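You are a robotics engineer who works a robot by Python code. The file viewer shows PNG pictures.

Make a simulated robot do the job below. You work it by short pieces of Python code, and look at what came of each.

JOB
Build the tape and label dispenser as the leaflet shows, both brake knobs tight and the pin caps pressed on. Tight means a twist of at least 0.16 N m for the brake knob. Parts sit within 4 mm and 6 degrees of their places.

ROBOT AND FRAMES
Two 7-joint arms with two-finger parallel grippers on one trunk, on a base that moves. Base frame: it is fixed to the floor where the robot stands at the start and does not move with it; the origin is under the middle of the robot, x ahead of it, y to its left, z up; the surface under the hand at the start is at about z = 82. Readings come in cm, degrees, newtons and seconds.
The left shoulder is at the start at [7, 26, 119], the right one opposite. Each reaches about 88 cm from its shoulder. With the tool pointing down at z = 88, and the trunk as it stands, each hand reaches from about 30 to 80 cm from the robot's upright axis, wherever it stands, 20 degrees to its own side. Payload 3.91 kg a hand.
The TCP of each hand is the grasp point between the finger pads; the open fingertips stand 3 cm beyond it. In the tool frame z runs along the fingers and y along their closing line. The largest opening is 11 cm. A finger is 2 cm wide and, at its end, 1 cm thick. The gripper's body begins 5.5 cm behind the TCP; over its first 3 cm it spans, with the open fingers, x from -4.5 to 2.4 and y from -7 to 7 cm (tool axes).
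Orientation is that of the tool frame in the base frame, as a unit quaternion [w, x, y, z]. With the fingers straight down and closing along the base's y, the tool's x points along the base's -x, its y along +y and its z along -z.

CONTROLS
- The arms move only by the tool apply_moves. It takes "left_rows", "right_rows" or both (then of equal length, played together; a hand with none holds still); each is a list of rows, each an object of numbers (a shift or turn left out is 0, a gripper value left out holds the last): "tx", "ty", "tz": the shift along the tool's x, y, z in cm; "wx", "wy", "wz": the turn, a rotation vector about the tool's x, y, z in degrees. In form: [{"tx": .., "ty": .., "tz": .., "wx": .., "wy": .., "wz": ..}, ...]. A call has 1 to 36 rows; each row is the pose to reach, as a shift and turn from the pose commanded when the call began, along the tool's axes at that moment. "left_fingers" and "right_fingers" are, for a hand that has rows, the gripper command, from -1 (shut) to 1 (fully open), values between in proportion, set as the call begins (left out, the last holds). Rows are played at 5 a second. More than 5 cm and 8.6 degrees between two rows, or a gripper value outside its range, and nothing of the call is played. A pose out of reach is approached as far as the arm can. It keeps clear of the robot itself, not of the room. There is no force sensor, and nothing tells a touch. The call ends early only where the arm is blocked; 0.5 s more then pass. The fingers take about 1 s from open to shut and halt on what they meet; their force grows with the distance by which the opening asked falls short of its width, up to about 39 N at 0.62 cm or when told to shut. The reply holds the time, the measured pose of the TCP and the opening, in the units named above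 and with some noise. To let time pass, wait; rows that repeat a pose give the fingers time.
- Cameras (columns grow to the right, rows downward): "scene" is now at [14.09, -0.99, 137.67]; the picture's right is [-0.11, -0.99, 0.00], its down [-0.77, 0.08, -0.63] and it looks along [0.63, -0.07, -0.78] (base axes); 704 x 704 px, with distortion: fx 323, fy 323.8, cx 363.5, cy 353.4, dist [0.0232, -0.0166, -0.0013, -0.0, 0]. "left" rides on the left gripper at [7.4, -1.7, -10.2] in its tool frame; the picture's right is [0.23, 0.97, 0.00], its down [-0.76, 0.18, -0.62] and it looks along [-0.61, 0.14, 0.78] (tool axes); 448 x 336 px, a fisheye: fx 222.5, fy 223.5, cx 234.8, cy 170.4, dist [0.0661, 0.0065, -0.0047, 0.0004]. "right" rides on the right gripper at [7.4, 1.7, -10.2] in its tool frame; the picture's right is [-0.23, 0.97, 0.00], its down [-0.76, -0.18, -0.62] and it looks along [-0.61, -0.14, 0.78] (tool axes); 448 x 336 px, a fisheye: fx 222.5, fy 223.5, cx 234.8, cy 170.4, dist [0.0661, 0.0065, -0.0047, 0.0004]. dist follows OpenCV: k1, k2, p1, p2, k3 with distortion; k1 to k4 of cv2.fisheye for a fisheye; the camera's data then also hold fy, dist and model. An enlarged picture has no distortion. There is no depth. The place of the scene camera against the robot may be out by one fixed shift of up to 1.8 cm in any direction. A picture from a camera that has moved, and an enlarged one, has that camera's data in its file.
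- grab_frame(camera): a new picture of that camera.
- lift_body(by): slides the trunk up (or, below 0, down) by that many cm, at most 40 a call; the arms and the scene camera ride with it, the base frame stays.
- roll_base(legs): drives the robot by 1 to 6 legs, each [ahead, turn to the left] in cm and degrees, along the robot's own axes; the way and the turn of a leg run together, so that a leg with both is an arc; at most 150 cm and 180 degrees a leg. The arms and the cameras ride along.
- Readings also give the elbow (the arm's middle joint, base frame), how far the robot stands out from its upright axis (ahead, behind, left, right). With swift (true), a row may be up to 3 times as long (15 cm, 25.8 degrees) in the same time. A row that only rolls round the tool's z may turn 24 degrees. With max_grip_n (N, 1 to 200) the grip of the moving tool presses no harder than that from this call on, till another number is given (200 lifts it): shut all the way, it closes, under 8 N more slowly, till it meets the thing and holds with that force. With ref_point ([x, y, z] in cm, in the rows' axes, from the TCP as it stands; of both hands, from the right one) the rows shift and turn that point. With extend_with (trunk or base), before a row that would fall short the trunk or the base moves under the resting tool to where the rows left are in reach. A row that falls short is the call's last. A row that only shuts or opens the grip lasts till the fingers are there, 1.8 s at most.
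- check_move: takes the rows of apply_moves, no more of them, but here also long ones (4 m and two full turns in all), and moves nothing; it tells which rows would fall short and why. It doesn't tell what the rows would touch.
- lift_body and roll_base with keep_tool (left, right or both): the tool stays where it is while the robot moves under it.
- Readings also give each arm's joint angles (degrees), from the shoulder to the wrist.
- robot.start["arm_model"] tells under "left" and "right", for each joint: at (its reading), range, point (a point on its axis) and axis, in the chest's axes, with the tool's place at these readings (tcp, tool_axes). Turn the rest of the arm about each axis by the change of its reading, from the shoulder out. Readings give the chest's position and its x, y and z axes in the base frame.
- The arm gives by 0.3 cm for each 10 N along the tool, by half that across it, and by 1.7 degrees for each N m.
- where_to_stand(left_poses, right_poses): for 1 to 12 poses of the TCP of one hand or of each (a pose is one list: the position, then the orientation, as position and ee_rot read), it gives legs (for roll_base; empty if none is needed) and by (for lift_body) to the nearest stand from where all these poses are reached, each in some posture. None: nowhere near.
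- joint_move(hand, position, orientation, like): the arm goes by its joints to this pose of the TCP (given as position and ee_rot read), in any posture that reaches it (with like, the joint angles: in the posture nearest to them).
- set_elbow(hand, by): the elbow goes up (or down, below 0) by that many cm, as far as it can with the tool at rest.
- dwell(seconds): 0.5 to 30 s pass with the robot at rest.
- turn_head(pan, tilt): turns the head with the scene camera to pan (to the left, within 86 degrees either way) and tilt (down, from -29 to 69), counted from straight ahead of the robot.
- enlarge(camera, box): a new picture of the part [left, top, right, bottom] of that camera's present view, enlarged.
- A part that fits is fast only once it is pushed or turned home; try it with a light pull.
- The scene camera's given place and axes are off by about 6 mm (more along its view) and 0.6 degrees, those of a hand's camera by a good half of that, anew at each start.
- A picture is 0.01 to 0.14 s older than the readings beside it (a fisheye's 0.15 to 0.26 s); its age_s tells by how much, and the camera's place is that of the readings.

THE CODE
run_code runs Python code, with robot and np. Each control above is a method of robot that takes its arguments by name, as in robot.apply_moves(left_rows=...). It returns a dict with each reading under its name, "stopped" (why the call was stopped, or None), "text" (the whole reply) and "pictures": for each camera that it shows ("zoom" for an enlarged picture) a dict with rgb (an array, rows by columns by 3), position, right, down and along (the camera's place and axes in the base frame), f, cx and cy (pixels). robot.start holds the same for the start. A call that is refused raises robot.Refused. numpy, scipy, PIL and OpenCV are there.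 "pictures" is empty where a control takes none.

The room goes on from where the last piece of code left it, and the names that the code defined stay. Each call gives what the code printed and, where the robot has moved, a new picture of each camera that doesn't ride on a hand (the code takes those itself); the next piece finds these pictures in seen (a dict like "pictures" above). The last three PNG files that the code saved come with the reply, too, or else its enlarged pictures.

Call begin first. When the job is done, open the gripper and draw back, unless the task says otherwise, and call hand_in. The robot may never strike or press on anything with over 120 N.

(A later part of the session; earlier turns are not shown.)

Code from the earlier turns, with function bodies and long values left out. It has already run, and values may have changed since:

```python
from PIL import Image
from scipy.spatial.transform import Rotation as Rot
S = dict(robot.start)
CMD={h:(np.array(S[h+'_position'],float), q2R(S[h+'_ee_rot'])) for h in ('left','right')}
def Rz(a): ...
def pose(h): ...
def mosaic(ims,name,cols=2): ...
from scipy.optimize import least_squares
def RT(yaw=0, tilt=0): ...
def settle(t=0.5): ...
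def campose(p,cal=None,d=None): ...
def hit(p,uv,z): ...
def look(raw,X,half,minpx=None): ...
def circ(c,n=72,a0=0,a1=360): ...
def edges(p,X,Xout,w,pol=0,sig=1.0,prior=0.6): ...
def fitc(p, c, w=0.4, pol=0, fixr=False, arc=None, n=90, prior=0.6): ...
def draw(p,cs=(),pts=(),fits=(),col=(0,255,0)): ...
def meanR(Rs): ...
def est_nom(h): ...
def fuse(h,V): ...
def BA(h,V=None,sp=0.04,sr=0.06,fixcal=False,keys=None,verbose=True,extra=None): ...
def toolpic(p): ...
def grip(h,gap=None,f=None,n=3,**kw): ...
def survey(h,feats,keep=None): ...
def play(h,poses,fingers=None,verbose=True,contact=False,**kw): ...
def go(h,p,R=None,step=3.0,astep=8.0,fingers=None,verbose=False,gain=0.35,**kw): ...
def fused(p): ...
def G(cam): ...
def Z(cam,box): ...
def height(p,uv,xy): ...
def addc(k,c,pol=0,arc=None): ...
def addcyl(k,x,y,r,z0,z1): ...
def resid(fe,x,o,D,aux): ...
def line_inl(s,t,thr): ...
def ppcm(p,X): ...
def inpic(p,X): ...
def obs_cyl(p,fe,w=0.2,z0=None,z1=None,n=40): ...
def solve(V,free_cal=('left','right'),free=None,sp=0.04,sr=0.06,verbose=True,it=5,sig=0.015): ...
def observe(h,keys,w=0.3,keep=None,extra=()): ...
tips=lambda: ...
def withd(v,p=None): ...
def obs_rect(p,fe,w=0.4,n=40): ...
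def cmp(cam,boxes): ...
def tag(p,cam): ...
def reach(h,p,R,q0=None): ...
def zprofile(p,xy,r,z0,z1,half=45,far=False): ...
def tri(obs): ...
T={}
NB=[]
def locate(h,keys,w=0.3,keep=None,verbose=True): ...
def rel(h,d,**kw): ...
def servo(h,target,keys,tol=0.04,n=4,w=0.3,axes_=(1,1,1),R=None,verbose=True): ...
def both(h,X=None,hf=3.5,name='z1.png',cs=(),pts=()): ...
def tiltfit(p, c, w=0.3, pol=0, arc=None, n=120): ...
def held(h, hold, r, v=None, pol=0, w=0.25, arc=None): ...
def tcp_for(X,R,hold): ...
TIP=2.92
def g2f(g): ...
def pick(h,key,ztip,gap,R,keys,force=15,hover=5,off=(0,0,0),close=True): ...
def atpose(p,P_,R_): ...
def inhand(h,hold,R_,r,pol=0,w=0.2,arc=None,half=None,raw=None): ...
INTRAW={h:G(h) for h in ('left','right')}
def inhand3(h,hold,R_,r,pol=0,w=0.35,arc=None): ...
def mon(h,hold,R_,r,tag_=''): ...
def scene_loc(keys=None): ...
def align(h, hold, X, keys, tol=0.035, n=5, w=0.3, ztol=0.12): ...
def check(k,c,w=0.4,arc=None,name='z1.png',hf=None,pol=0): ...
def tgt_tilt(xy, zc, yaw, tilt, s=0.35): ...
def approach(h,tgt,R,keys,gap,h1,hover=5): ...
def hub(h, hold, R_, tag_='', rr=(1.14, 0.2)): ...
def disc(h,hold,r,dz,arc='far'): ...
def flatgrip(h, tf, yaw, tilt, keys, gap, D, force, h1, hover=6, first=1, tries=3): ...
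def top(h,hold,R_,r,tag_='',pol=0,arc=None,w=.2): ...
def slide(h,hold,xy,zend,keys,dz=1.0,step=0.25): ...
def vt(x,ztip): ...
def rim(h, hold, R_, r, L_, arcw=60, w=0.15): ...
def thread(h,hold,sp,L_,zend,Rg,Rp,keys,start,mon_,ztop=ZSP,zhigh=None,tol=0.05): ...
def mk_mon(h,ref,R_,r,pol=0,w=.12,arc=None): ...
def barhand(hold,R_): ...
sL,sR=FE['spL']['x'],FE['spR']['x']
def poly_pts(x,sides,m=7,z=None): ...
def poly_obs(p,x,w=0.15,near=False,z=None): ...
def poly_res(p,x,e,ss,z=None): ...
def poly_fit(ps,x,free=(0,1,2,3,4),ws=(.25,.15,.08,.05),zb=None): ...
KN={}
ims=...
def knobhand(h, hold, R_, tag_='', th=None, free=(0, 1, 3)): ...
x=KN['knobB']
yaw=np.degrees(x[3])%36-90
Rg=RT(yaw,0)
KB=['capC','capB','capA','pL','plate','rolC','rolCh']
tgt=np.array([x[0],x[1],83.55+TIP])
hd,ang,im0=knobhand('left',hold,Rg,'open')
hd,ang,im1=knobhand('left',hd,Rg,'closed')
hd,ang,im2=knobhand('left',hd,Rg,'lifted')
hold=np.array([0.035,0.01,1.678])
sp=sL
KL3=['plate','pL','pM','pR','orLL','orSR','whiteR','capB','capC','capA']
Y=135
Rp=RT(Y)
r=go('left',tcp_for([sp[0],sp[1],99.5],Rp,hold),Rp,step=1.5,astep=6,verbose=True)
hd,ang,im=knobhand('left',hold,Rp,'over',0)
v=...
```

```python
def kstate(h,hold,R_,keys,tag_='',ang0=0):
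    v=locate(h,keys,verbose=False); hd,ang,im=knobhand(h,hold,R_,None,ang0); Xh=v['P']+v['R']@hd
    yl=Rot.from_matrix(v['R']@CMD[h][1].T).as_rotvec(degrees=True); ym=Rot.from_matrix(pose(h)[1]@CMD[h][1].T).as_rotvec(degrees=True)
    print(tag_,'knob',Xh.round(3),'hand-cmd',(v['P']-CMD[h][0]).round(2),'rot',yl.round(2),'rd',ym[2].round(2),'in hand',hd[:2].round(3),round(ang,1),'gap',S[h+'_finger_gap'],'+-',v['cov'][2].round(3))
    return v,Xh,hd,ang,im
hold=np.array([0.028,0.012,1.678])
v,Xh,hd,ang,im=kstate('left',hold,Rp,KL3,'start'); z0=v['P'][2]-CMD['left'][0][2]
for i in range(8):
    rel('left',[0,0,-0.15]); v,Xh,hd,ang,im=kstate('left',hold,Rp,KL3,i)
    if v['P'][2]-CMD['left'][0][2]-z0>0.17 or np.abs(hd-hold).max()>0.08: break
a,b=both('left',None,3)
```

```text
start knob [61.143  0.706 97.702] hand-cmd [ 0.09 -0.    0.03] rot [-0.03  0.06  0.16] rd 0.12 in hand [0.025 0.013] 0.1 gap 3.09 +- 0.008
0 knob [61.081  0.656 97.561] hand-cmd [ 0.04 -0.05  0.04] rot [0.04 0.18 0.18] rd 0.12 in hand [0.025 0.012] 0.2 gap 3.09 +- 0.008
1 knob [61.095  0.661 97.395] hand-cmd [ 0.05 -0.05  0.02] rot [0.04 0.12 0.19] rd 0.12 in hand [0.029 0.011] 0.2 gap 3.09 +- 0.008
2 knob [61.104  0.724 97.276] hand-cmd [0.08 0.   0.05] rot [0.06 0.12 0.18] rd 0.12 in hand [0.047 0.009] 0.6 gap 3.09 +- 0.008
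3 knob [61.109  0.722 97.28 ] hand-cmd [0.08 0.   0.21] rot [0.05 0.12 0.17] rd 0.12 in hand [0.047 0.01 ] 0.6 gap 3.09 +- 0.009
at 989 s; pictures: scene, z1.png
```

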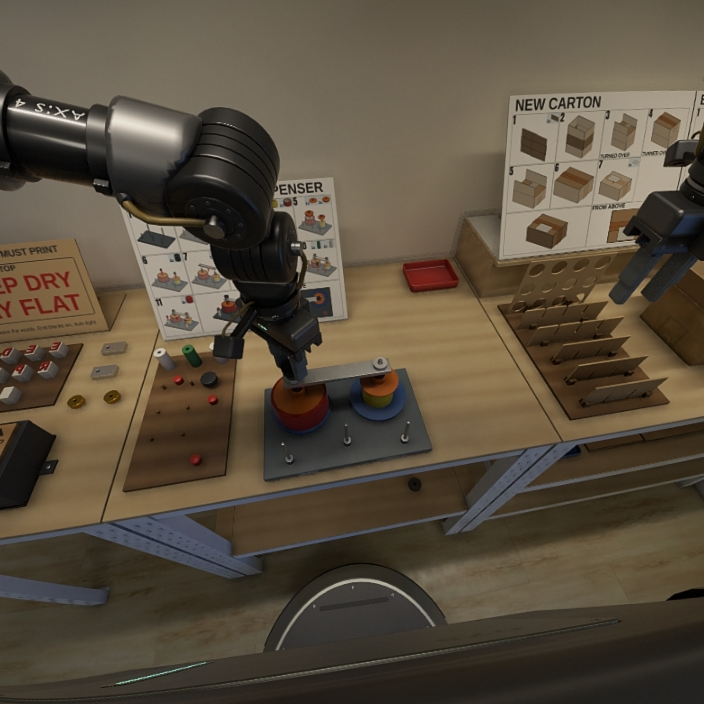

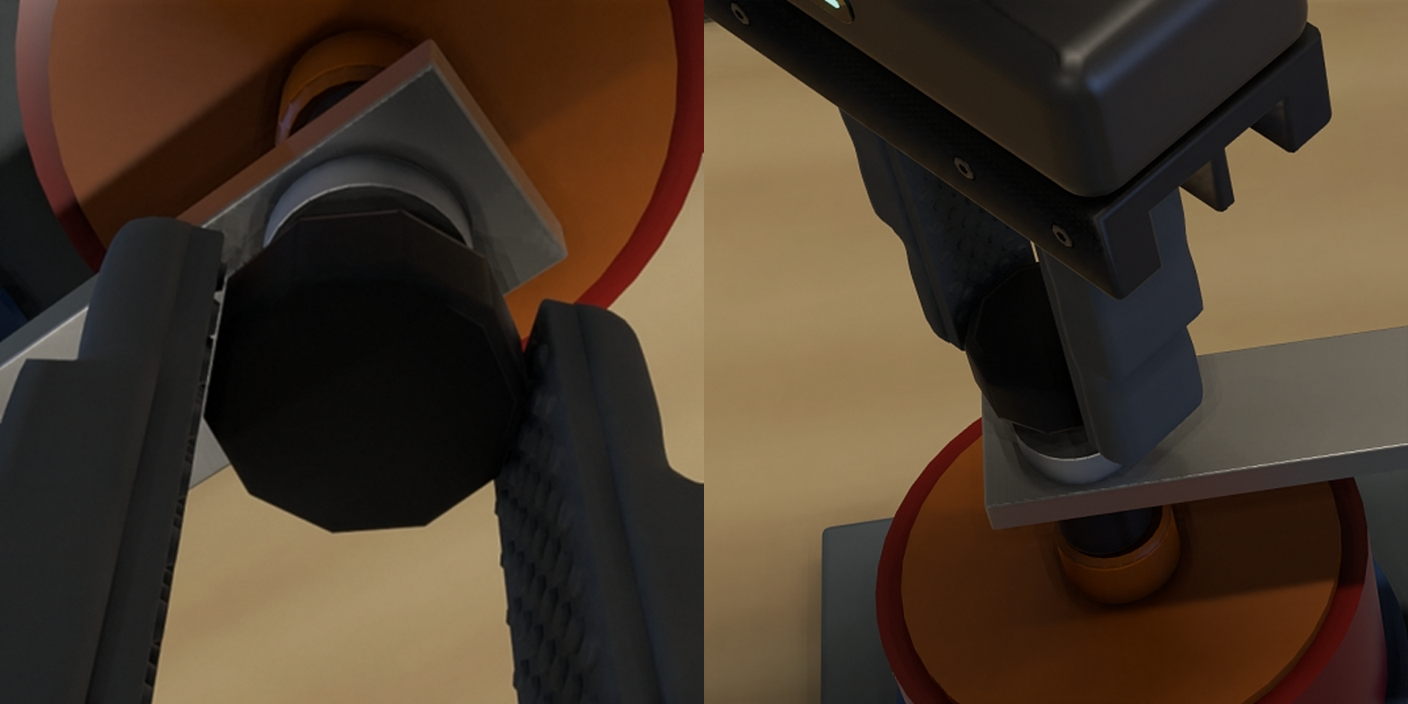

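```python
def turn(h,ang,hold,dz=0,dxy=(0,0),step=8,**kw):
    # clockwise from above by ang, about the knob's axis
    p0,Ra=CMD[h]; c=p0+Ra@hold; n=int(np.ceil(abs(ang)/step))
    ps=[]
    for i in range(1,n+1):
        R_=Rz(-ang*i/n)@Ra; ps.append((c+np.r_[dxy,dz]*i/n-R_@hold,R_))
    r=play(h,ps,verbose=False,**kw); settle(); return r
hold=np.array([0.047,0.01,1.678]); tot=0
rel('left',[0,0,0.05])
for i in range(6):
    r=turn('left',45,hold); Y-=45; tot+=45
    v,Xh,hd,ang,im=kstate('left',hold,RT(Y),KL3,tot)
    if r['stopped'] or abs(ang)>2 or S['left_finger_gap']>3.12: break
    lag=v['P'][2]-CMD['left'][0][2]
    CMD_adj=lag-z0-0.12
    if CMD_adj<-0.04: rel('left',[0,0,CMD_adj])
a,b=both('left',None,3)
```

```text
45 knob [61.118  0.712 97.255] hand-cmd [0.08 0.01 0.13] rot [-0.16 -0.04  0.18] rd 0.26 in hand [0.036 0.014] 0.6 gap 3.09 +- 0.012
90 knob [61.118  0.695 97.248] hand-cmd [ 0.08 -0.01  0.12] rot [-0.04 -0.22 -0.18] rd -0.14 in hand [0.033 0.022] 0.5 gap 3.09 +- 0.02
135 knob [61.111  0.694 97.223] hand-cmd [ 0.08 -0.02  0.1 ] rot [-0.1  -0.27 -0.06] rd -0.06 in hand [0.037 0.011] 0.5 gap 3.09 +- 0.005
180 knob [61.097  0.706 97.203] hand-cmd [ 0.07 -0.01  0.13] rot [-0.22 -0.24 -0.24] rd -0.35 in hand [0.037 0.014] 0.5 gap 3.09 +- 0.007
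225 knob [61.115  0.713 97.185] hand-cmd [ 0.09 -0.01  0.11] rot [-0.21  0.01 -0.04] rd -0.06 in hand [0.035 0.017] 0.3 gap 3.09 +- 0.016
270 knob [61.089  0.717 97.146] hand-cmd [ 0.05 -0.02  0.07] rot [-0.01 -0.15  0.26] rd 0.22 in hand [0.028 0.019] 0.4 gap 3.09 +- 0.016
at 1004 s; pictures: scene, z1.png
```

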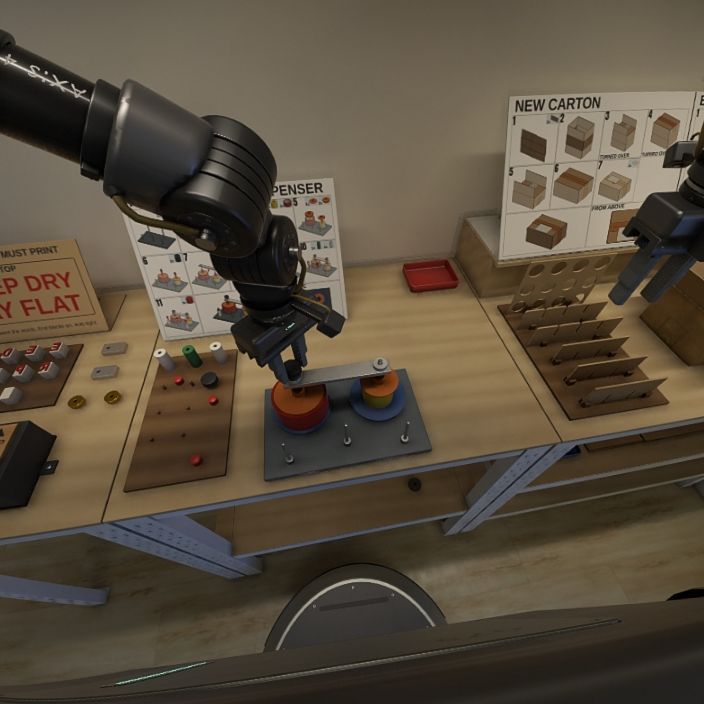

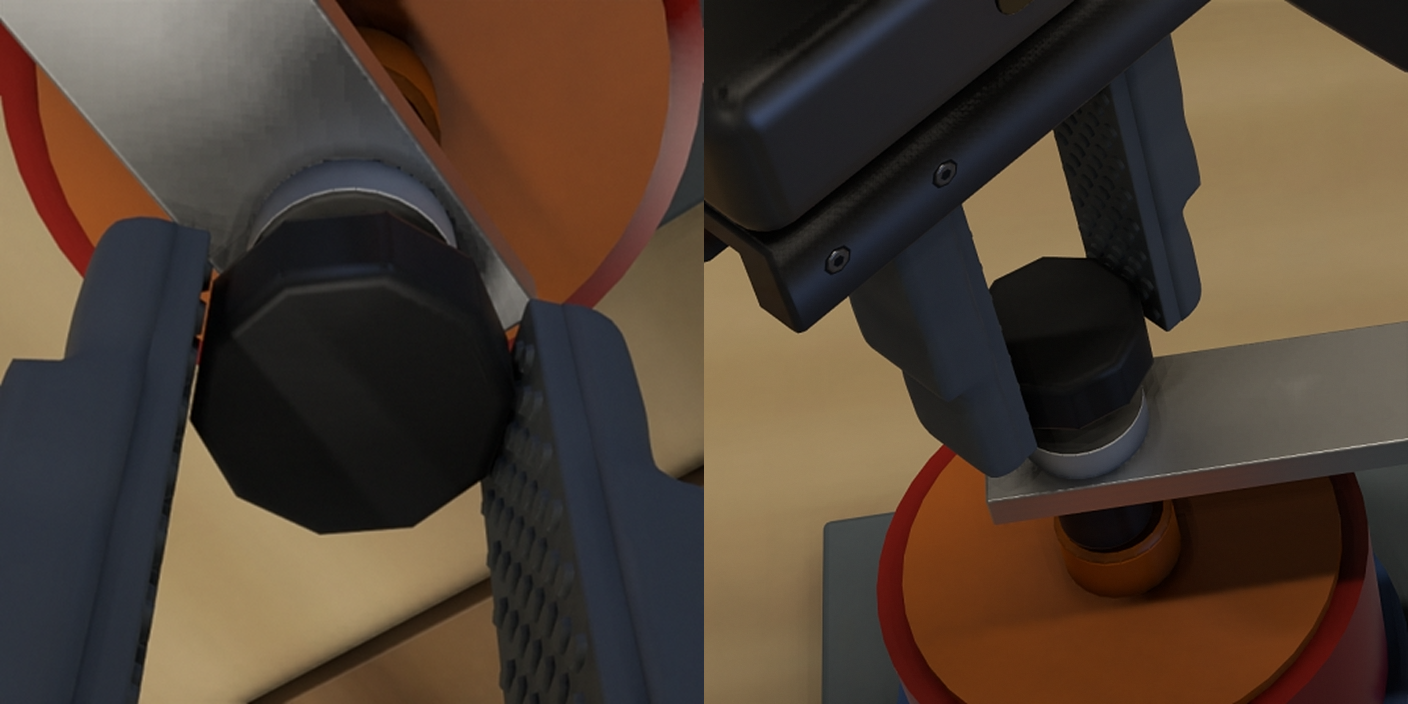

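```python
rel('left',[0,0,0.28]); v,Xh,hd,ang,im=kstate('left',hold,RT(Y),KL3,'pull')
rel('left',[0,0,-0.22]); v,Xh,hd,ang,im=kstate('left',hold,RT(Y),KL3,'back')
print(S['left_joint angles'],S['chest position'],S['left_elbow'])
Image.fromarray(im).save('z1.png')
```

```text
pull knob [61.109  0.704 97.161] hand-cmd [ 0.07 -0.04 -0.12] rot [-0.02 -0.06  0.3 ] rd 0.22 in hand [0.028 0.02 ] 0.5 gap 3.09 +- 0.013
back knob [61.087  0.717 97.153] hand-cmd [ 0.05 -0.02  0.1 ] rot [-0.   -0.12  0.3 ] rd 0.33 in hand [0.028 0.021] 0.5 gap 3.09 +- 0.016
[124.4, 2.2, -126.9, 110.4, -46.1, 21.2, -119.5] [15.01, -5.19, 118.98] [54.45, 20.01, 138.53]
at 1006 s; pictures: scene, z1.png
```

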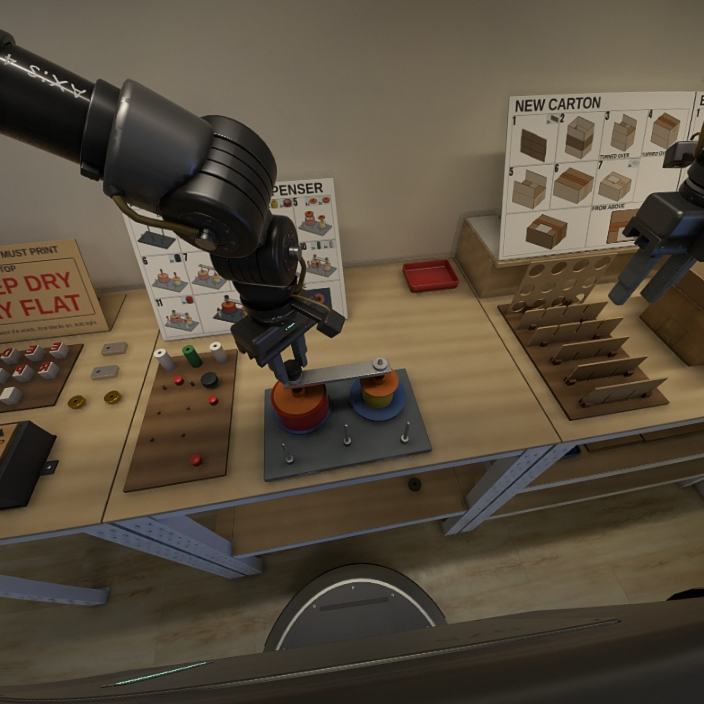

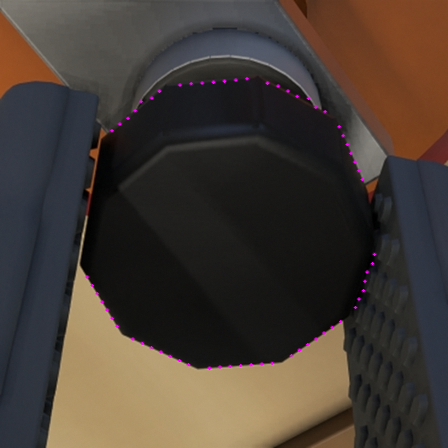

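```python
KS=dict(Y=Y,tot=tot,z=97.15,ang=0.4,hold=hold.copy())
def rewind(h,sp,keys,by=270,force=10):
    print('open',grip(h,4.4))
    turn(h,-by/2,np.zeros(3),step=16); turn(h,-by/2,np.zeros(3),step=16); KS['Y']+=by; R_=RT(KS['Y'])
    v,e=align(h,np.array([0,0,1.678]),[sp[0],sp[1],KS['z']],keys,tol=0.05,ztol=0.08,n=3)
    g=grip(h,f=-1,max_grip_n=force); v=locate(h,keys,verbose=False)
    hold=v['R'].T@(np.array([sp[0],sp[1],KS['z']])-v['P'])
    hd,ang,im=knobhand(h,hold,R_,'regrip',(KS['ang']-by+18)%36-18); KS['ang']=ang; KS['hold']=hold; KS['g']=g; KS['lag0']=v['P'][2]-CMD[h][0][2]; print('hold',hold.round(3))
def stroke(h,keys,total=270,d=45,pitch=0.16):
    done=0
    while done<total-1:
        dd=min(d,total-done); r=turn(h,dd,KS['hold'],dz=-pitch*dd/360); KS['Y']-=dd; KS['tot']+=dd; done+=dd
        v,Xh,hd,ang,im=kstate(h,KS['hold'],RT(KS['Y']),keys,KS['tot'],KS['ang']); KS['z']=Xh[2]; KS['im']=im
        yl=Rot.from_matrix(v['R']@CMD[h][1].T).as_rotvec(degrees=True)[2]; da=(ang-KS['ang']+18)%36-18; KS['ang']=ang
        if r['stopped'] or abs(da)>2 or abs(S[h+'_finger_gap']-KS['g'])>0.03 or yl>0.7: print('resistance: slip',round(da,1),'lag',round(yl,2)); return False
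    return True
rewind('left',sL,KL3)
ok=stroke('left',KL3)
a,b=both('left',None,3)
```

```text
open 4.4
  align e [0.056 0.042 0.084] +- [0.017 0.017 0.009] ['plate', 'pM', 'pR', 'capB', 'capA']
  align e [-0.112 -0.049  0.005] +- [0.017 0.016 0.009] ['plate', 'pM', 'pR', 'capB', 'capA']
  align e [0.038 0.052 0.023] +- [0.017 0.016 0.009] ['plate', 'pM', 'pR', 'capB', 'capA']
  align e [ 0.01  -0.021  0.038] +- [0.017 0.016 0.009] ['plate', 'pM', 'pR', 'capB', 'capA']
regrip [-0.039  0.008  1.659] ang -17.72 inl 0.95 gap 3.09
hold [-0.048  0.005  1.659]
315 knob [61.126  0.7   97.173] hand-cmd [ 0.04 -0.07  0.03] rot [-0.1   0.19 -0.02] rd 0.02 in hand [-0.039  0.006] -17.6 gap 3.09 +- 0.018
360 knob [61.101  0.705 97.161] hand-cmd [ 0.   -0.05  0.04] rot [-0.28  0.1   0.12] rd 0.11 in hand [-0.041  0.011] -17.5 gap 3.09 +- 0.022
405 knob [61.112  0.694 97.123] hand-cmd [ 0.03 -0.06  0.02] rot [-0.14  0.15  0.1 ] rd 0.05 in hand [-0.051  0.016] -17.1 gap 3.09 +- 0.005
450 knob [61.103  0.702 97.094] hand-cmd [ 0.02 -0.05  0.01] rot [-0.4  -0.02 -0.08] rd -0.09 in hand [-0.052  0.016] -16.7 gap 3.09 +- 0.007
495 knob [61.126  0.704 97.07 ] hand-cmd [ 0.05 -0.06  0.01] rot [-0.3   0.12  0.02] rd 0.02 in hand [-0.051  0.012] -16.4 gap 3.09 +- 0.016
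540 knob [61.123  0.731 97.065] hand-cmd [ 0.04 -0.02  0.03] rot [-0.45  0.16 -0.03] rd -0.04 in hand [-0.047  0.01 ] -16.3 gap 3.09 +- 0.016
at 1031 s; pictures: scene, z1.png
```

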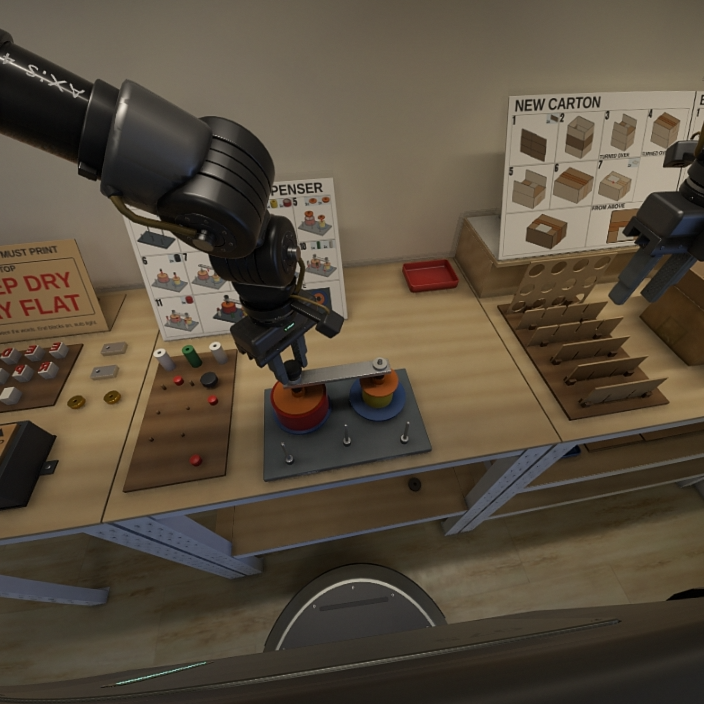

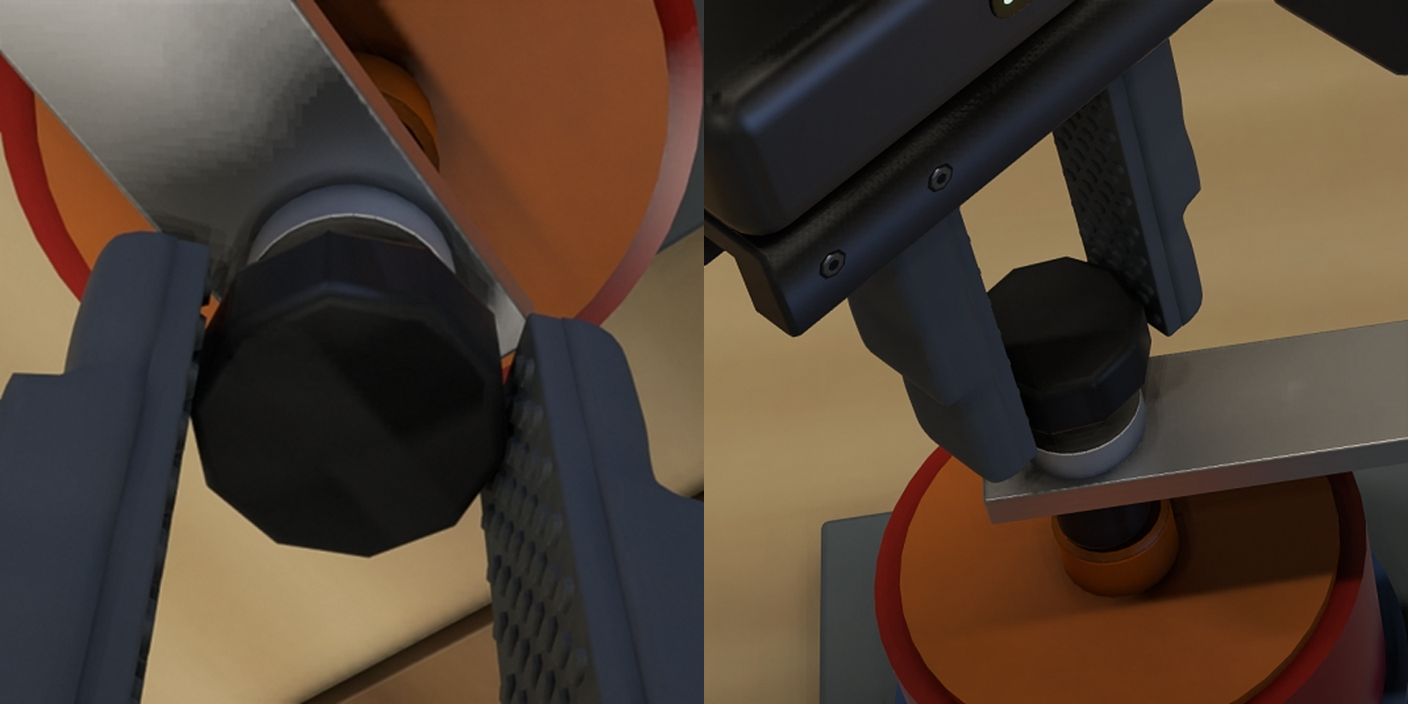

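```python
for k in range(4):
    rewind('left',sL,KL3)
    ok=stroke('left',KL3,d=45 if KS['z']>96.85 else 22.5,pitch=0.15)
    if not ok: break
a,b=both('left',None,3)
```

```text
open 4.4
  align e [ 0.052 -0.057  0.043] +- [0.017 0.017 0.009] ['plate', 'pM', 'pR', 'capB', 'capA']
  align e [-0.047 -0.016  0.058] +- [0.017 0.016 0.009] ['plate', 'pM', 'pR', 'capB', 'capA']
regrip [0.094 0.011 1.692] ang 1.96 inl 0.92 gap 3.07
hold [1.050e-01 1.000e-03 1.692e+00]
585 knob [61.102  0.704 97.089] hand-cmd [ 0.05 -0.03  0.1 ] rot [-0.15 -0.07  0.01] rd -0.06 in hand [0.092 0.017] 2.0 gap 3.07 +- 0.018
630 knob [61.11   0.677 97.075] hand-cmd [ 0.06 -0.05  0.1 ] rot [ 0.12 -0.15 -0.28] rd -0.25 in hand [0.094 0.021] 2.4 gap 3.07 +- 0.016
675 knob [61.106  0.691 97.024] hand-cmd [ 0.07 -0.03  0.07] rot [-0.21 -0.27  0.14] rd 0.16 in hand [0.092 0.023] 2.2 gap 3.07 +- 0.005
720 knob [61.085  0.702 96.992] hand-cmd [ 0.05 -0.03  0.06] rot [-0.18 -0.33  0.07] rd -0.09 in hand [0.099 0.016] 2.4 gap 3.07 +- 0.007
765 knob [61.113  0.709 96.963] hand-cmd [ 0.08 -0.04  0.05] rot [-0.26 -0.28  0.05] rd 0.1 in hand [0.099 0.014] 2.6 gap 3.07 +- 0.016
810 knob [61.107  0.733 96.964] hand-cmd [ 0.07 -0.02  0.07] rot [-0.45 -0.09  0.21] rd 0.22 in hand [0.098 0.016] 2.7 gap 3.07 +- 0.016
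open 4.38
  align e [-0.047 -0.095 -0.01 ] +- [0.017 0.017 0.009] ['plate', 'pM', 'pR', 'capB', 'capA']
  align e [ 0.035 -0.021  0.012] +- [0.017 0.016 0.009] ['plate', 'pM', 'pR', 'capB', 'capA']
regrip [0.006 0.01  1.639] ang -15.24 inl 0.97 gap 3.09
hold [0.021 0.004 1.639]
855 knob [61.118  0.707 96.986] hand-cmd [ 0.06 -0.02  0.06] rot [-0.15 -0.06 -0.02] rd -0.06 in hand [0.005 0.008] -15.3 gap 3.09 +- 0.018
900 knob [61.108  0.699 96.914] hand-cmd [ 0.06 -0.03  0.  ] rot [-0.06 -0.08  0.08] rd -0.04 in hand [0.009 0.014] -15.4 gap 3.09 +- 0.012
945 knob [61.098  0.702 96.927] hand-cmd [ 0.05 -0.04  0.03] rot [-0.06 -0.34 -0.13] rd -0.06 in hand [0.009 0.013] -14.8 gap 3.09 +- 0.005
990 knob [61.094  0.706 96.9  ] hand-cmd [ 0.05 -0.05  0.03] rot [-0.03 -0.08 -0.01] rd 0.01 in hand [0.008 0.011] -14.7 gap 3.09 +- 0.007
1035 knob [61.117  0.702 96.893] hand-cmd [ 0.08 -0.06  0.04] rot [-0.09  0.05  0.1 ] rd 0.1 in hand [0.007 0.014] -14.8 gap 3.09 +- 0.016
1080 knob [61.107  0.732 96.869] hand-cmd [ 0.05 -0.01  0.03] rot [-0.33 -0.26  0.11] rd 0.11 in hand [0.016 0.006] -14.5 gap 3.09 +- 0.016
open 4.41
  align e [ 0.022 -0.033  0.025] +- [0.017 0.016 0.009] ['plate', 'pM', 'pR', 'capB', 'capA']
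regrip [-0.078  0.015  1.606] ang 3.79 inl 0.86 gap 3.05
hold [-0.079  0.005  1.606]
1125 knob [61.112  0.687 96.892] hand-cmd [-0.02 -0.03  0.04] rot [-0.13  0.07 -0.27] rd -0.23 in hand [-0.074  0.014] 4.0 gap 3.05 +- 0.019
1170 knob [61.114  0.688 96.858] hand-cmd [-0.03 -0.02  0.03] rot [-0.07 -0.07 -0.08] rd -0.04 in hand [-0.071  0.021] 4.4 gap 3.04 +- 0.02
1215 knob [61.1    0.674 96.827] hand-cmd [-0.02 -0.02  0.01] rot [-0.06  0.23 -0.01] rd 0.05 in hand [-0.077  0.023] 4.4 gap 3.04 +- 0.005
1260 knob [61.091  0.697 96.81 ] hand-cmd [-0.03  0.    0.02] rot [-0.08 -0.15 -0.15] rd -0.24 in hand [-0.077  0.023] 4.5 gap 3.04 +- 0.007
1305 knob [61.092  0.714 96.813] hand-cmd [-0.02  0.    0.04] rot [-0.35 -0.08 -0.14] rd -0.23 in hand [-0.088  0.025] 4.9 gap 3.04 +- 0.016
1350 knob [61.111  0.732 96.783] hand-cmd [-0.01  0.    0.03] rot [-0.28  0.06  0.02] rd 0.11 in hand [-0.095  0.024] 5.4 gap 3.04 +- 0.016
open 4.36
  align e [0.005 0.112 0.132] +- [0.017 0.016 0.009] ['plate', 'pM', 'pR', 'capB', 'capA']
  align e [-0.05  -0.094 -0.054] +- [0.017 0.016 0.009] ['plate', 'pM', 'pR', 'capB', 'capA']
  align e [ 0.012  0.028 -0.007] +- [0.017 0.016 0.009] ['plate', 'pM', 'pR', 'capB', 'capA']
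regrip [0.044 0.011 1.644] ang -12.34 inl 0.89 gap 3.08
hold [0.028 0.016 1.644]
1372.5 knob [61.121  0.702 96.796] hand-cmd [0.11 0.01 0.01] rot [-0.32 -0.08 -0.04] rd -0.14 in hand [0.034 0.009] -12.1 gap 3.08 +- 0.02
1395.0 knob [61.105  0.731 96.81 ] hand-cmd [0.09 0.04 0.03] rot [-0.51 -0.12 -0.05] rd -0.06 in hand [0.031 0.008] -12.0 gap 3.08 +- 0.018
1417.5 knob [61.131  0.721 96.747] hand-cmd [ 0.12  0.03 -0.02] rot [-0.35  0.12  0.13] rd 0.01 in hand [0.029 0.01 ] -12.0 gap 3.08 +- 0.012
1440.0 knob [61.12   0.701 96.727] hand-cmd [ 0.09  0.   -0.03] rot [-0.23  0.01 -0.01] rd -0.04 in hand [0.035 0.02 ] -3.8 gap 3.08 +- 0.019
resistance: slip 8.2 lag -0.01
at 1116 s; pictures: scene, z1.png
```

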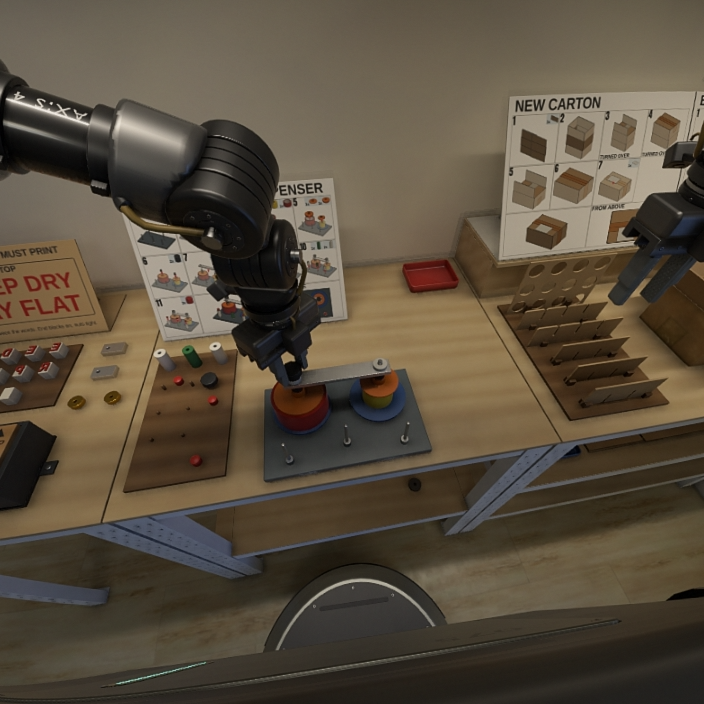

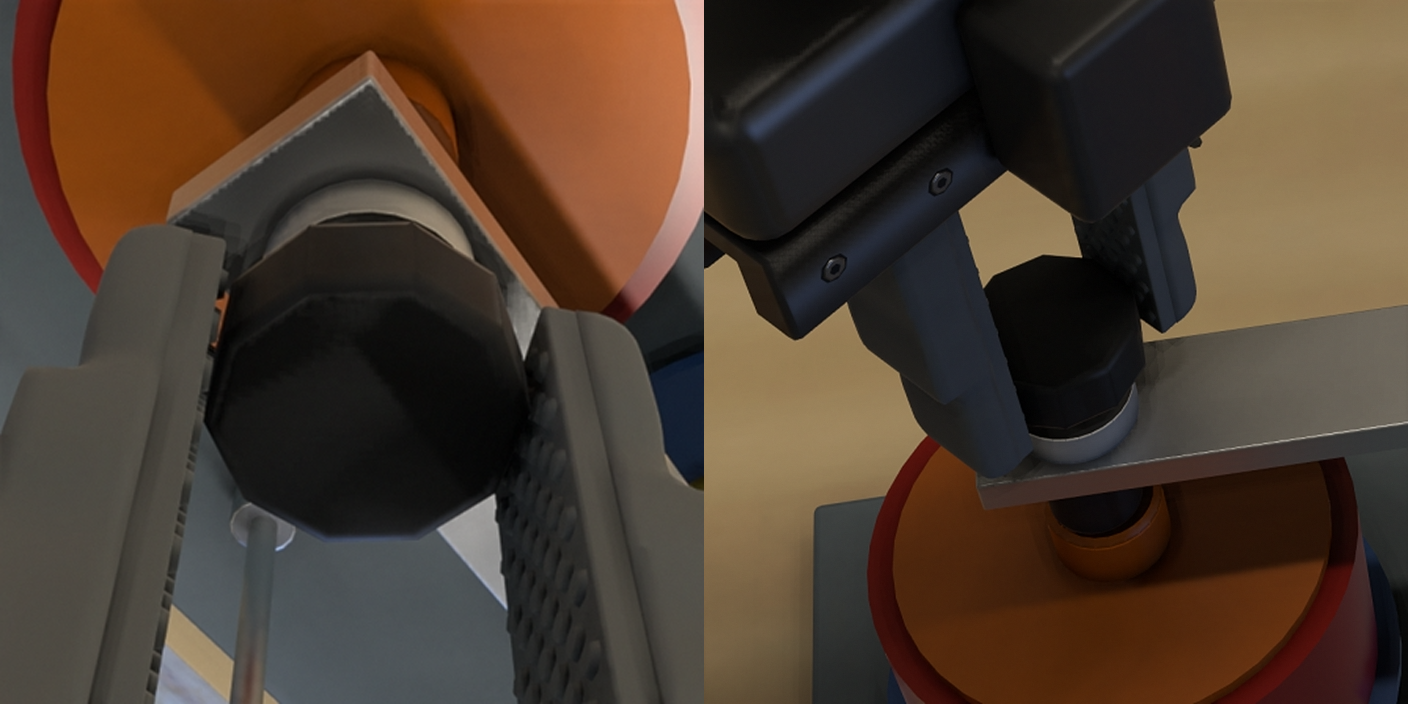

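```python
def twist(h,keys,force,d=12):
    g=grip(h,f=-1,max_grip_n=force)
    r=turn(h,d,KS['hold'],step=3,contact=True); KS['Y']-=d
    v,Xh,hd,ang,im=kstate(h,KS['hold'],RT(KS['Y']),keys,'F%d'%force,(KS['ang']+d/2+18)%36-18)
    best=knobhand(h,KS['hold'],RT(KS['Y']),None,None); ang=best[1]
    da=(ang-KS['ang']+9)%36-9; KS['ang']=ang
    print('   slipped',round(da,1),'of',d,'-> knob turned',round(d-da,1),'| plate yaw vs robot',np.degrees(v['d'][5]).round(2),'shift',v['d'][:2].round(2)); KS['im']=best[2]
    return d-da
for F_ in (10,10,16,16,22,22): twist('left',KL3,F_)
a,b=both('left',None,3)
```

```text
F10 knob [61.092  0.691 96.753] hand-cmd [ 0.03 -0.02 -0.01] rot [-0.36 -0.26  0.15] rd 0.18 in hand [0.071 0.021] 8.1 gap 3.08 +- 0.007
   slipped 11.9 of 12 -> knob turned 0.1 | plate yaw vs robot -0.04 shift [-0.01  0.03]
F10 knob [61.076  0.675 96.739] hand-cmd [ 0.03 -0.03 -0.02] rot [-0.09 -0.12  0.15] rd 0.14 in hand [0.051 0.017] -15.5 gap 3.08 +- 0.007
   slipped 12.6 of 12 -> knob turned -0.6 | plate yaw vs robot -0.01 shift [0.02 0.  ]
F16 knob [61.092  0.697 96.755] hand-cmd [ 0.04 -0.01 -0.  ] rot [-0.04 -0.02  0.68] rd 0.69 in hand [0.054 0.012] -9.4 gap 3.04 +- 0.007
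   slipped 5.9 of 12 -> knob turned 6.1 | plate yaw vs robot 0.02 shift [ 0.02 -0.01]
F16 knob [61.106  0.694 96.75 ] hand-cmd [ 0.06 -0.02 -0.01] rot [0.08 0.14 0.52] rd 0.53 in hand [0.053 0.01 ] -5.6 gap 3.04 +- 0.005
   slipped 3.8 of 12 -> knob turned 8.2 | plate yaw vs robot 0.01 shift [-0.   -0.01]
F22 knob [61.094  0.695 96.746] hand-cmd [ 0.04 -0.   -0.01] rot [-0.01 -0.26  0.55] rd 0.57 in hand [0.052 0.016] 5.2 gap 3.04 +- 0.005
   slipped 10.8 of 12 -> knob turned 1.2 | plate yaw vs robot -0.09 shift [-0.04 -0.04]
F22 knob [61.1    0.701 96.748] hand-cmd [ 0.01  0.03 -0.01] rot [-0.26 -0.12  0.79] rd 0.92 in hand [0.094 0.013] 17.4 gap 3.04 +- 0.005
   slipped 12.5 of 12 -> knob turned -0.5 | plate yaw vs robot 0.02 shift [ 0.05 -0.06]
at 1133 s; pictures: scene, z1.png
```

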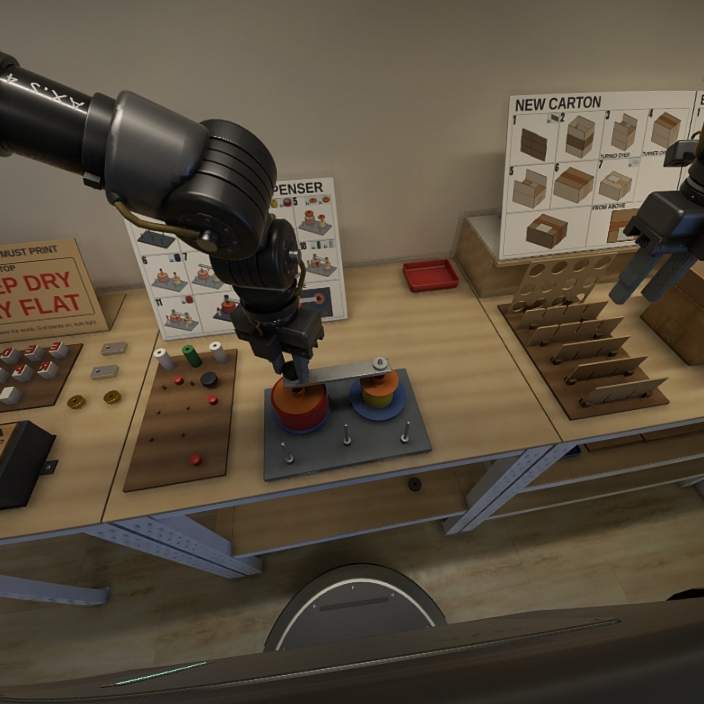

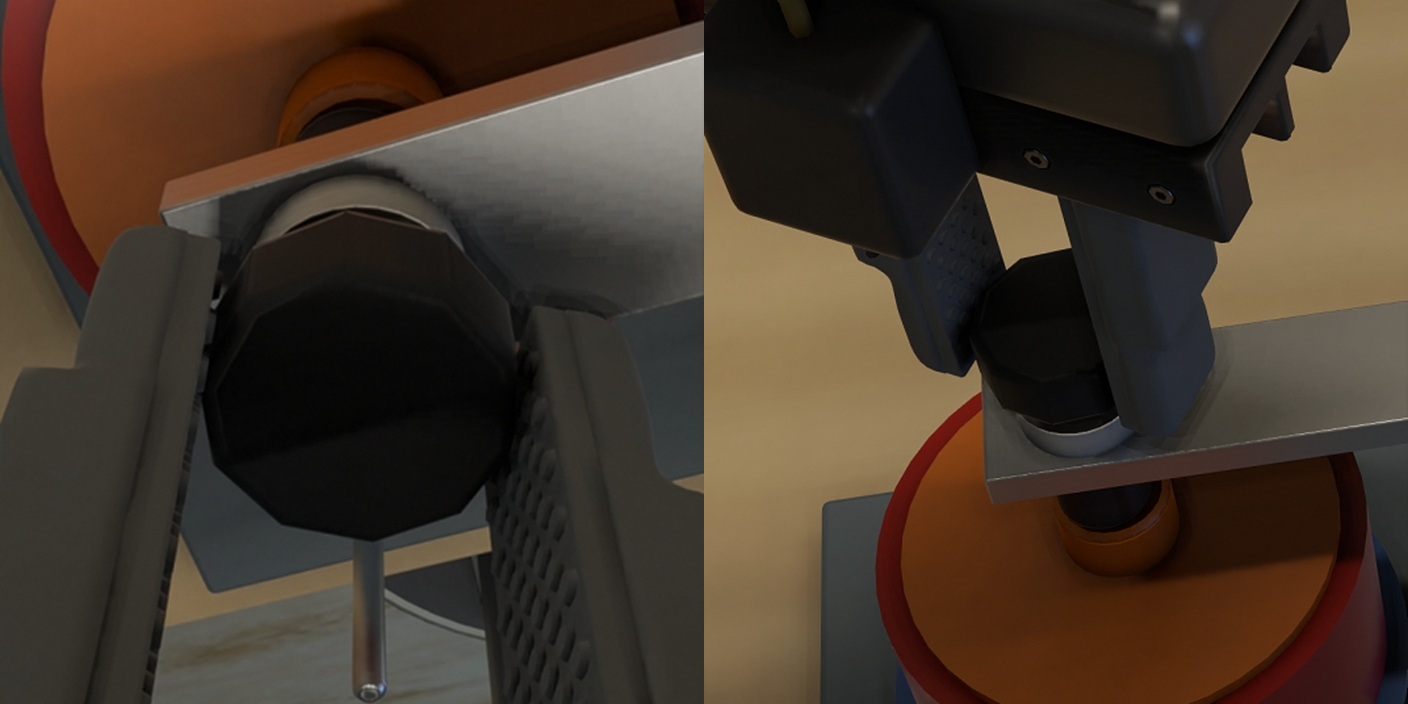

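```python
print(grip('left',4.6)); v=locate('left',KL3); print('free lag',Rot.from_matrix(v['R']@CMD['left'][1].T).as_rotvec(degrees=True).round(2))
rel('left',[0,0,4],step=1.0)
x=KN['knobA']; x[2]=84.78; yaw=np.degrees(x[3])%36-90; print(yaw); Rg=RT(yaw,0)
go('left',[69,19,100],Rg,fingers=g2f(4.1))
KB=['capB','capA','capC','rolC','rolCh','rolB','rolBh','plate']
tgt=np.array([x[0],x[1],83.55+TIP])
v=approach('left',tgt,Rg,KB,4.1,1.8,hover=6)
hold=v['R'].T@(x[:3]-v['P']); print(hold.round(3)); hd,ang,im0=knobhand('left',hold,Rg,'open',0)
print(grip('left',f=-1,max_grip_n=10))
hd,ang,im1=knobhand('left',hd,Rg,'closed',0)
rel('left',[0,0,1.5],step=0.4); settle(2); rel('left',[0,0,1]); rel('left',[0,0,-1])
hd,ang,im2=knobhand('left',hd,Rg,'lifted',0)
mosaic([im0,im1,im2],'z1.png',3)
vs=scene_loc(['pL','pM','pR','capB','capC','orLL','orSR','rolCh','plate','whiteR']); print(vs['d'].round(3),vs['stats'])
Image.fromarray(withd(vs,look(withd(vs),[*sL[:2],95],3))['rgb']).save('z2.png')
```

```text
4.62
  loc [61.002  0.788 98.466] d [-0.04 -0.07  0.06] +- [0.008 0.01  0.005] {'plate': 0.025, 'pL': 0.006, 'pM': 0.005, 'pR': 0.012, 'whiteR': 0.017, 'capB': 0.005, 'capC': 0.014, 'capA': 0.011}
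free lag [-0.26 -0.08  0.06]
-75.93631314492468
  servo e [-0.069  0.006  0.054] +- [0.009 0.01  0.011] ['capB', 'capC', 'rolC', 'rolCh', 'rolB', 'rolBh']
  servo e [ 0.099 -0.085 -0.02 ] +- [0.013 0.009 0.01 ] ['capB', 'capA', 'rolC', 'rolCh']
  servo e [-0.014 -0.003  0.037] +- [0.009 0.009 0.01 ] ['capB', 'capA', 'capC', 'rolC', 'rolCh']
[1.000e-03 1.600e-02 1.653e+00]
open [0.009 0.015 1.653] ang -0.11 inl 1.0 gap 4.11
3.06
closed [0.014 0.017 1.653] ang 0.58 inl 0.63 gap 3.06
lifted [-0.01   0.011  1.653] ang 0.88 inl 0.59 gap 3.06
[ 0.008 -0.002 -0.02  -0.    -0.     0.   ] {'pL': 0.003, 'pM': 0.008, 'pR': 0.007, 'capB': 0.008, 'capC': 0.008, 'rolCh': 0.012, 'plate': 0.155, 'whiteR': 0.014}
at 1154 s; pictures: scene, z1.png, z2.png
```

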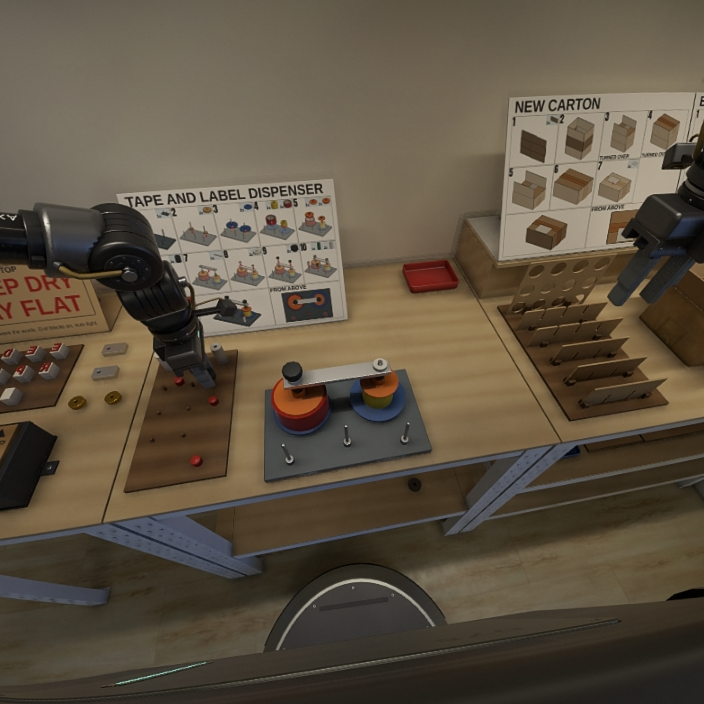

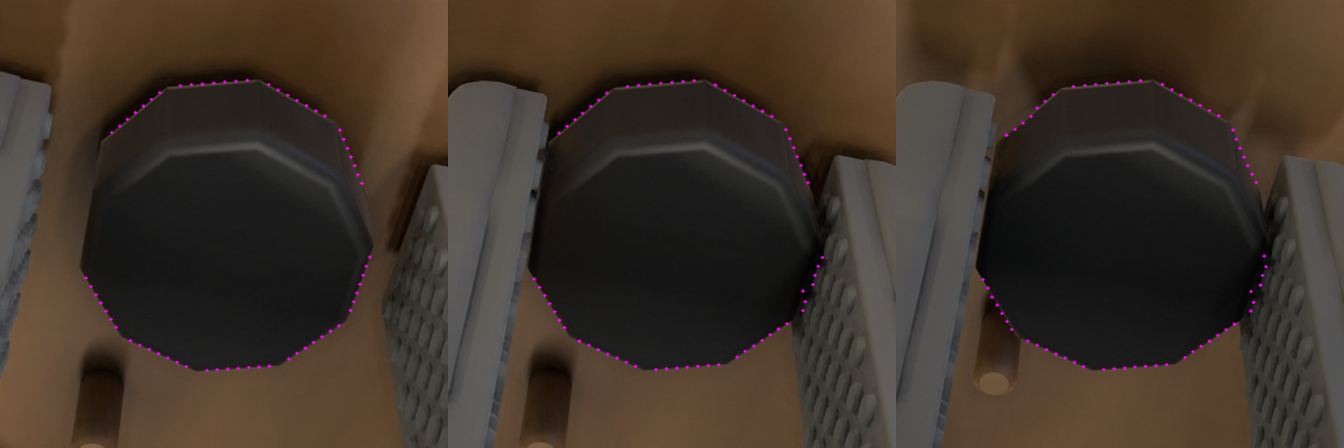

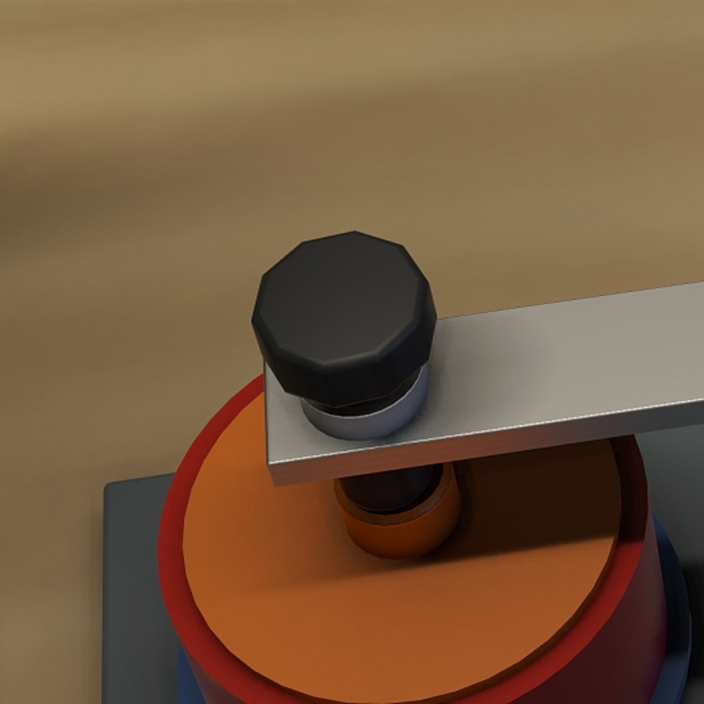

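```python
hold=np.array([0.0,0.012,1.653]); sp=sR
KL4=['plate','pL','pM','pR','orLL','orSR','blueR','tapeL']
go('left',tcp_for([x[0],x[1],100.8],Rg,hold),Rg,step=1.5)
go('left',tcp_for([65,2,100.8],RT(20),hold),RT(20),step=1.5,astep=6)
Y=135; Rp=RT(Y)
r=go('left',tcp_for([sp[0],sp[1],100.5],Rp,hold),Rp,step=1.5,astep=6,verbose=True)
hd,ang,im=knobhand('left',hold,Rp,'over',0)
ok=not r['stopped'] and np.abs(hd-hold).max()<0.06
if ok:
    hold=(hold+hd)/2; X=[sp[0],sp[1],97.44+0.3]
    go('left',tcp_for(X,Rp,hold),Rp,step=0.6)
    v,e=align('left',hold,X,KL4,tol=0.04); ok=np.abs(e[:2]).max()<0.06
    print('rot err',Rot.from_matrix(v['R']@Rp.T).as_rotvec(degrees=True).round(2))
if ok:
    v,Xh,hd,ang,im=kstate('left',hold,Rp,KL4,'start'); z0=v['P'][2]-CMD['left'][0][2]
    for i in range(6):
        rel('left',[0,0,-0.15]); v,Xh,hd,ang,im=kstate('left',hold,Rp,KL4,i)
        if v['P'][2]-CMD['left'][0][2]-z0>0.14 or np.abs(hd-hold).max()>0.08: break
a,b=both('left',None,3)
```

```text
left at [ 61.97 -13.66 102.14] err [-0.13  0.02 -0.01] rot [ 0.   0.1 -0.3] gap 3.06 j [ 114  -13 -105   82  -72   26  141] t 1166.1
over [0.005 0.025 1.653] ang -0.17 inl 0.62 gap 3.06
  align e [-0.047  0.06   0.156] +- [0.021 0.026 0.022] ['plate', 'pR']
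  align e [-0.065 -0.038 -0.192] +- [0.019 0.026 0.009] ['plate', 'pR', 'orLL']
  align e [0.081 0.075 0.291] +- [0.021 0.026 0.022] ['plate', 'pR']
  align e [-0.036 -0.116 -0.246] +- [0.019 0.026 0.009] ['plate', 'pR', 'orLL']
  align e [-0.012  0.036 -0.019] +- [0.02  0.026 0.009] ['plate', 'pR', 'orLL']
rot err [0.09 0.13 0.32]
start knob [ 62.094 -13.711  97.753] hand-cmd [ 0.05 -0.09  0.01] rot [0.08 0.13 0.23] rd 0.15 in hand [ 0.021 -0.005] 0.1 gap 3.06 +- 0.009
0 knob [ 62.056 -13.822  97.391] hand-cmd [ 0.01 -0.2  -0.2 ] rot [-0.02  0.08  0.3 ] rd 0.15 in hand [ 0.021 -0.005] 0.1 gap 3.06 +- 0.022
1 knob [ 62.035 -13.762  97.201] hand-cmd [ 0.03 -0.18 -0.24] rot [-0.02  0.19  0.35] rd 0.15 in hand [ 0.074 -0.   ] -1.1 gap 3.06 +- 0.022
2 knob [ 61.997 -13.726  97.046] hand-cmd [ 0.01 -0.16 -0.25] rot [-0.06  0.12  0.37] rd 0.25 in hand [ 0.102 -0.002] -1.1 gap 3.09 +- 0.022
at 1175 s; pictures: scene, z1.png
```

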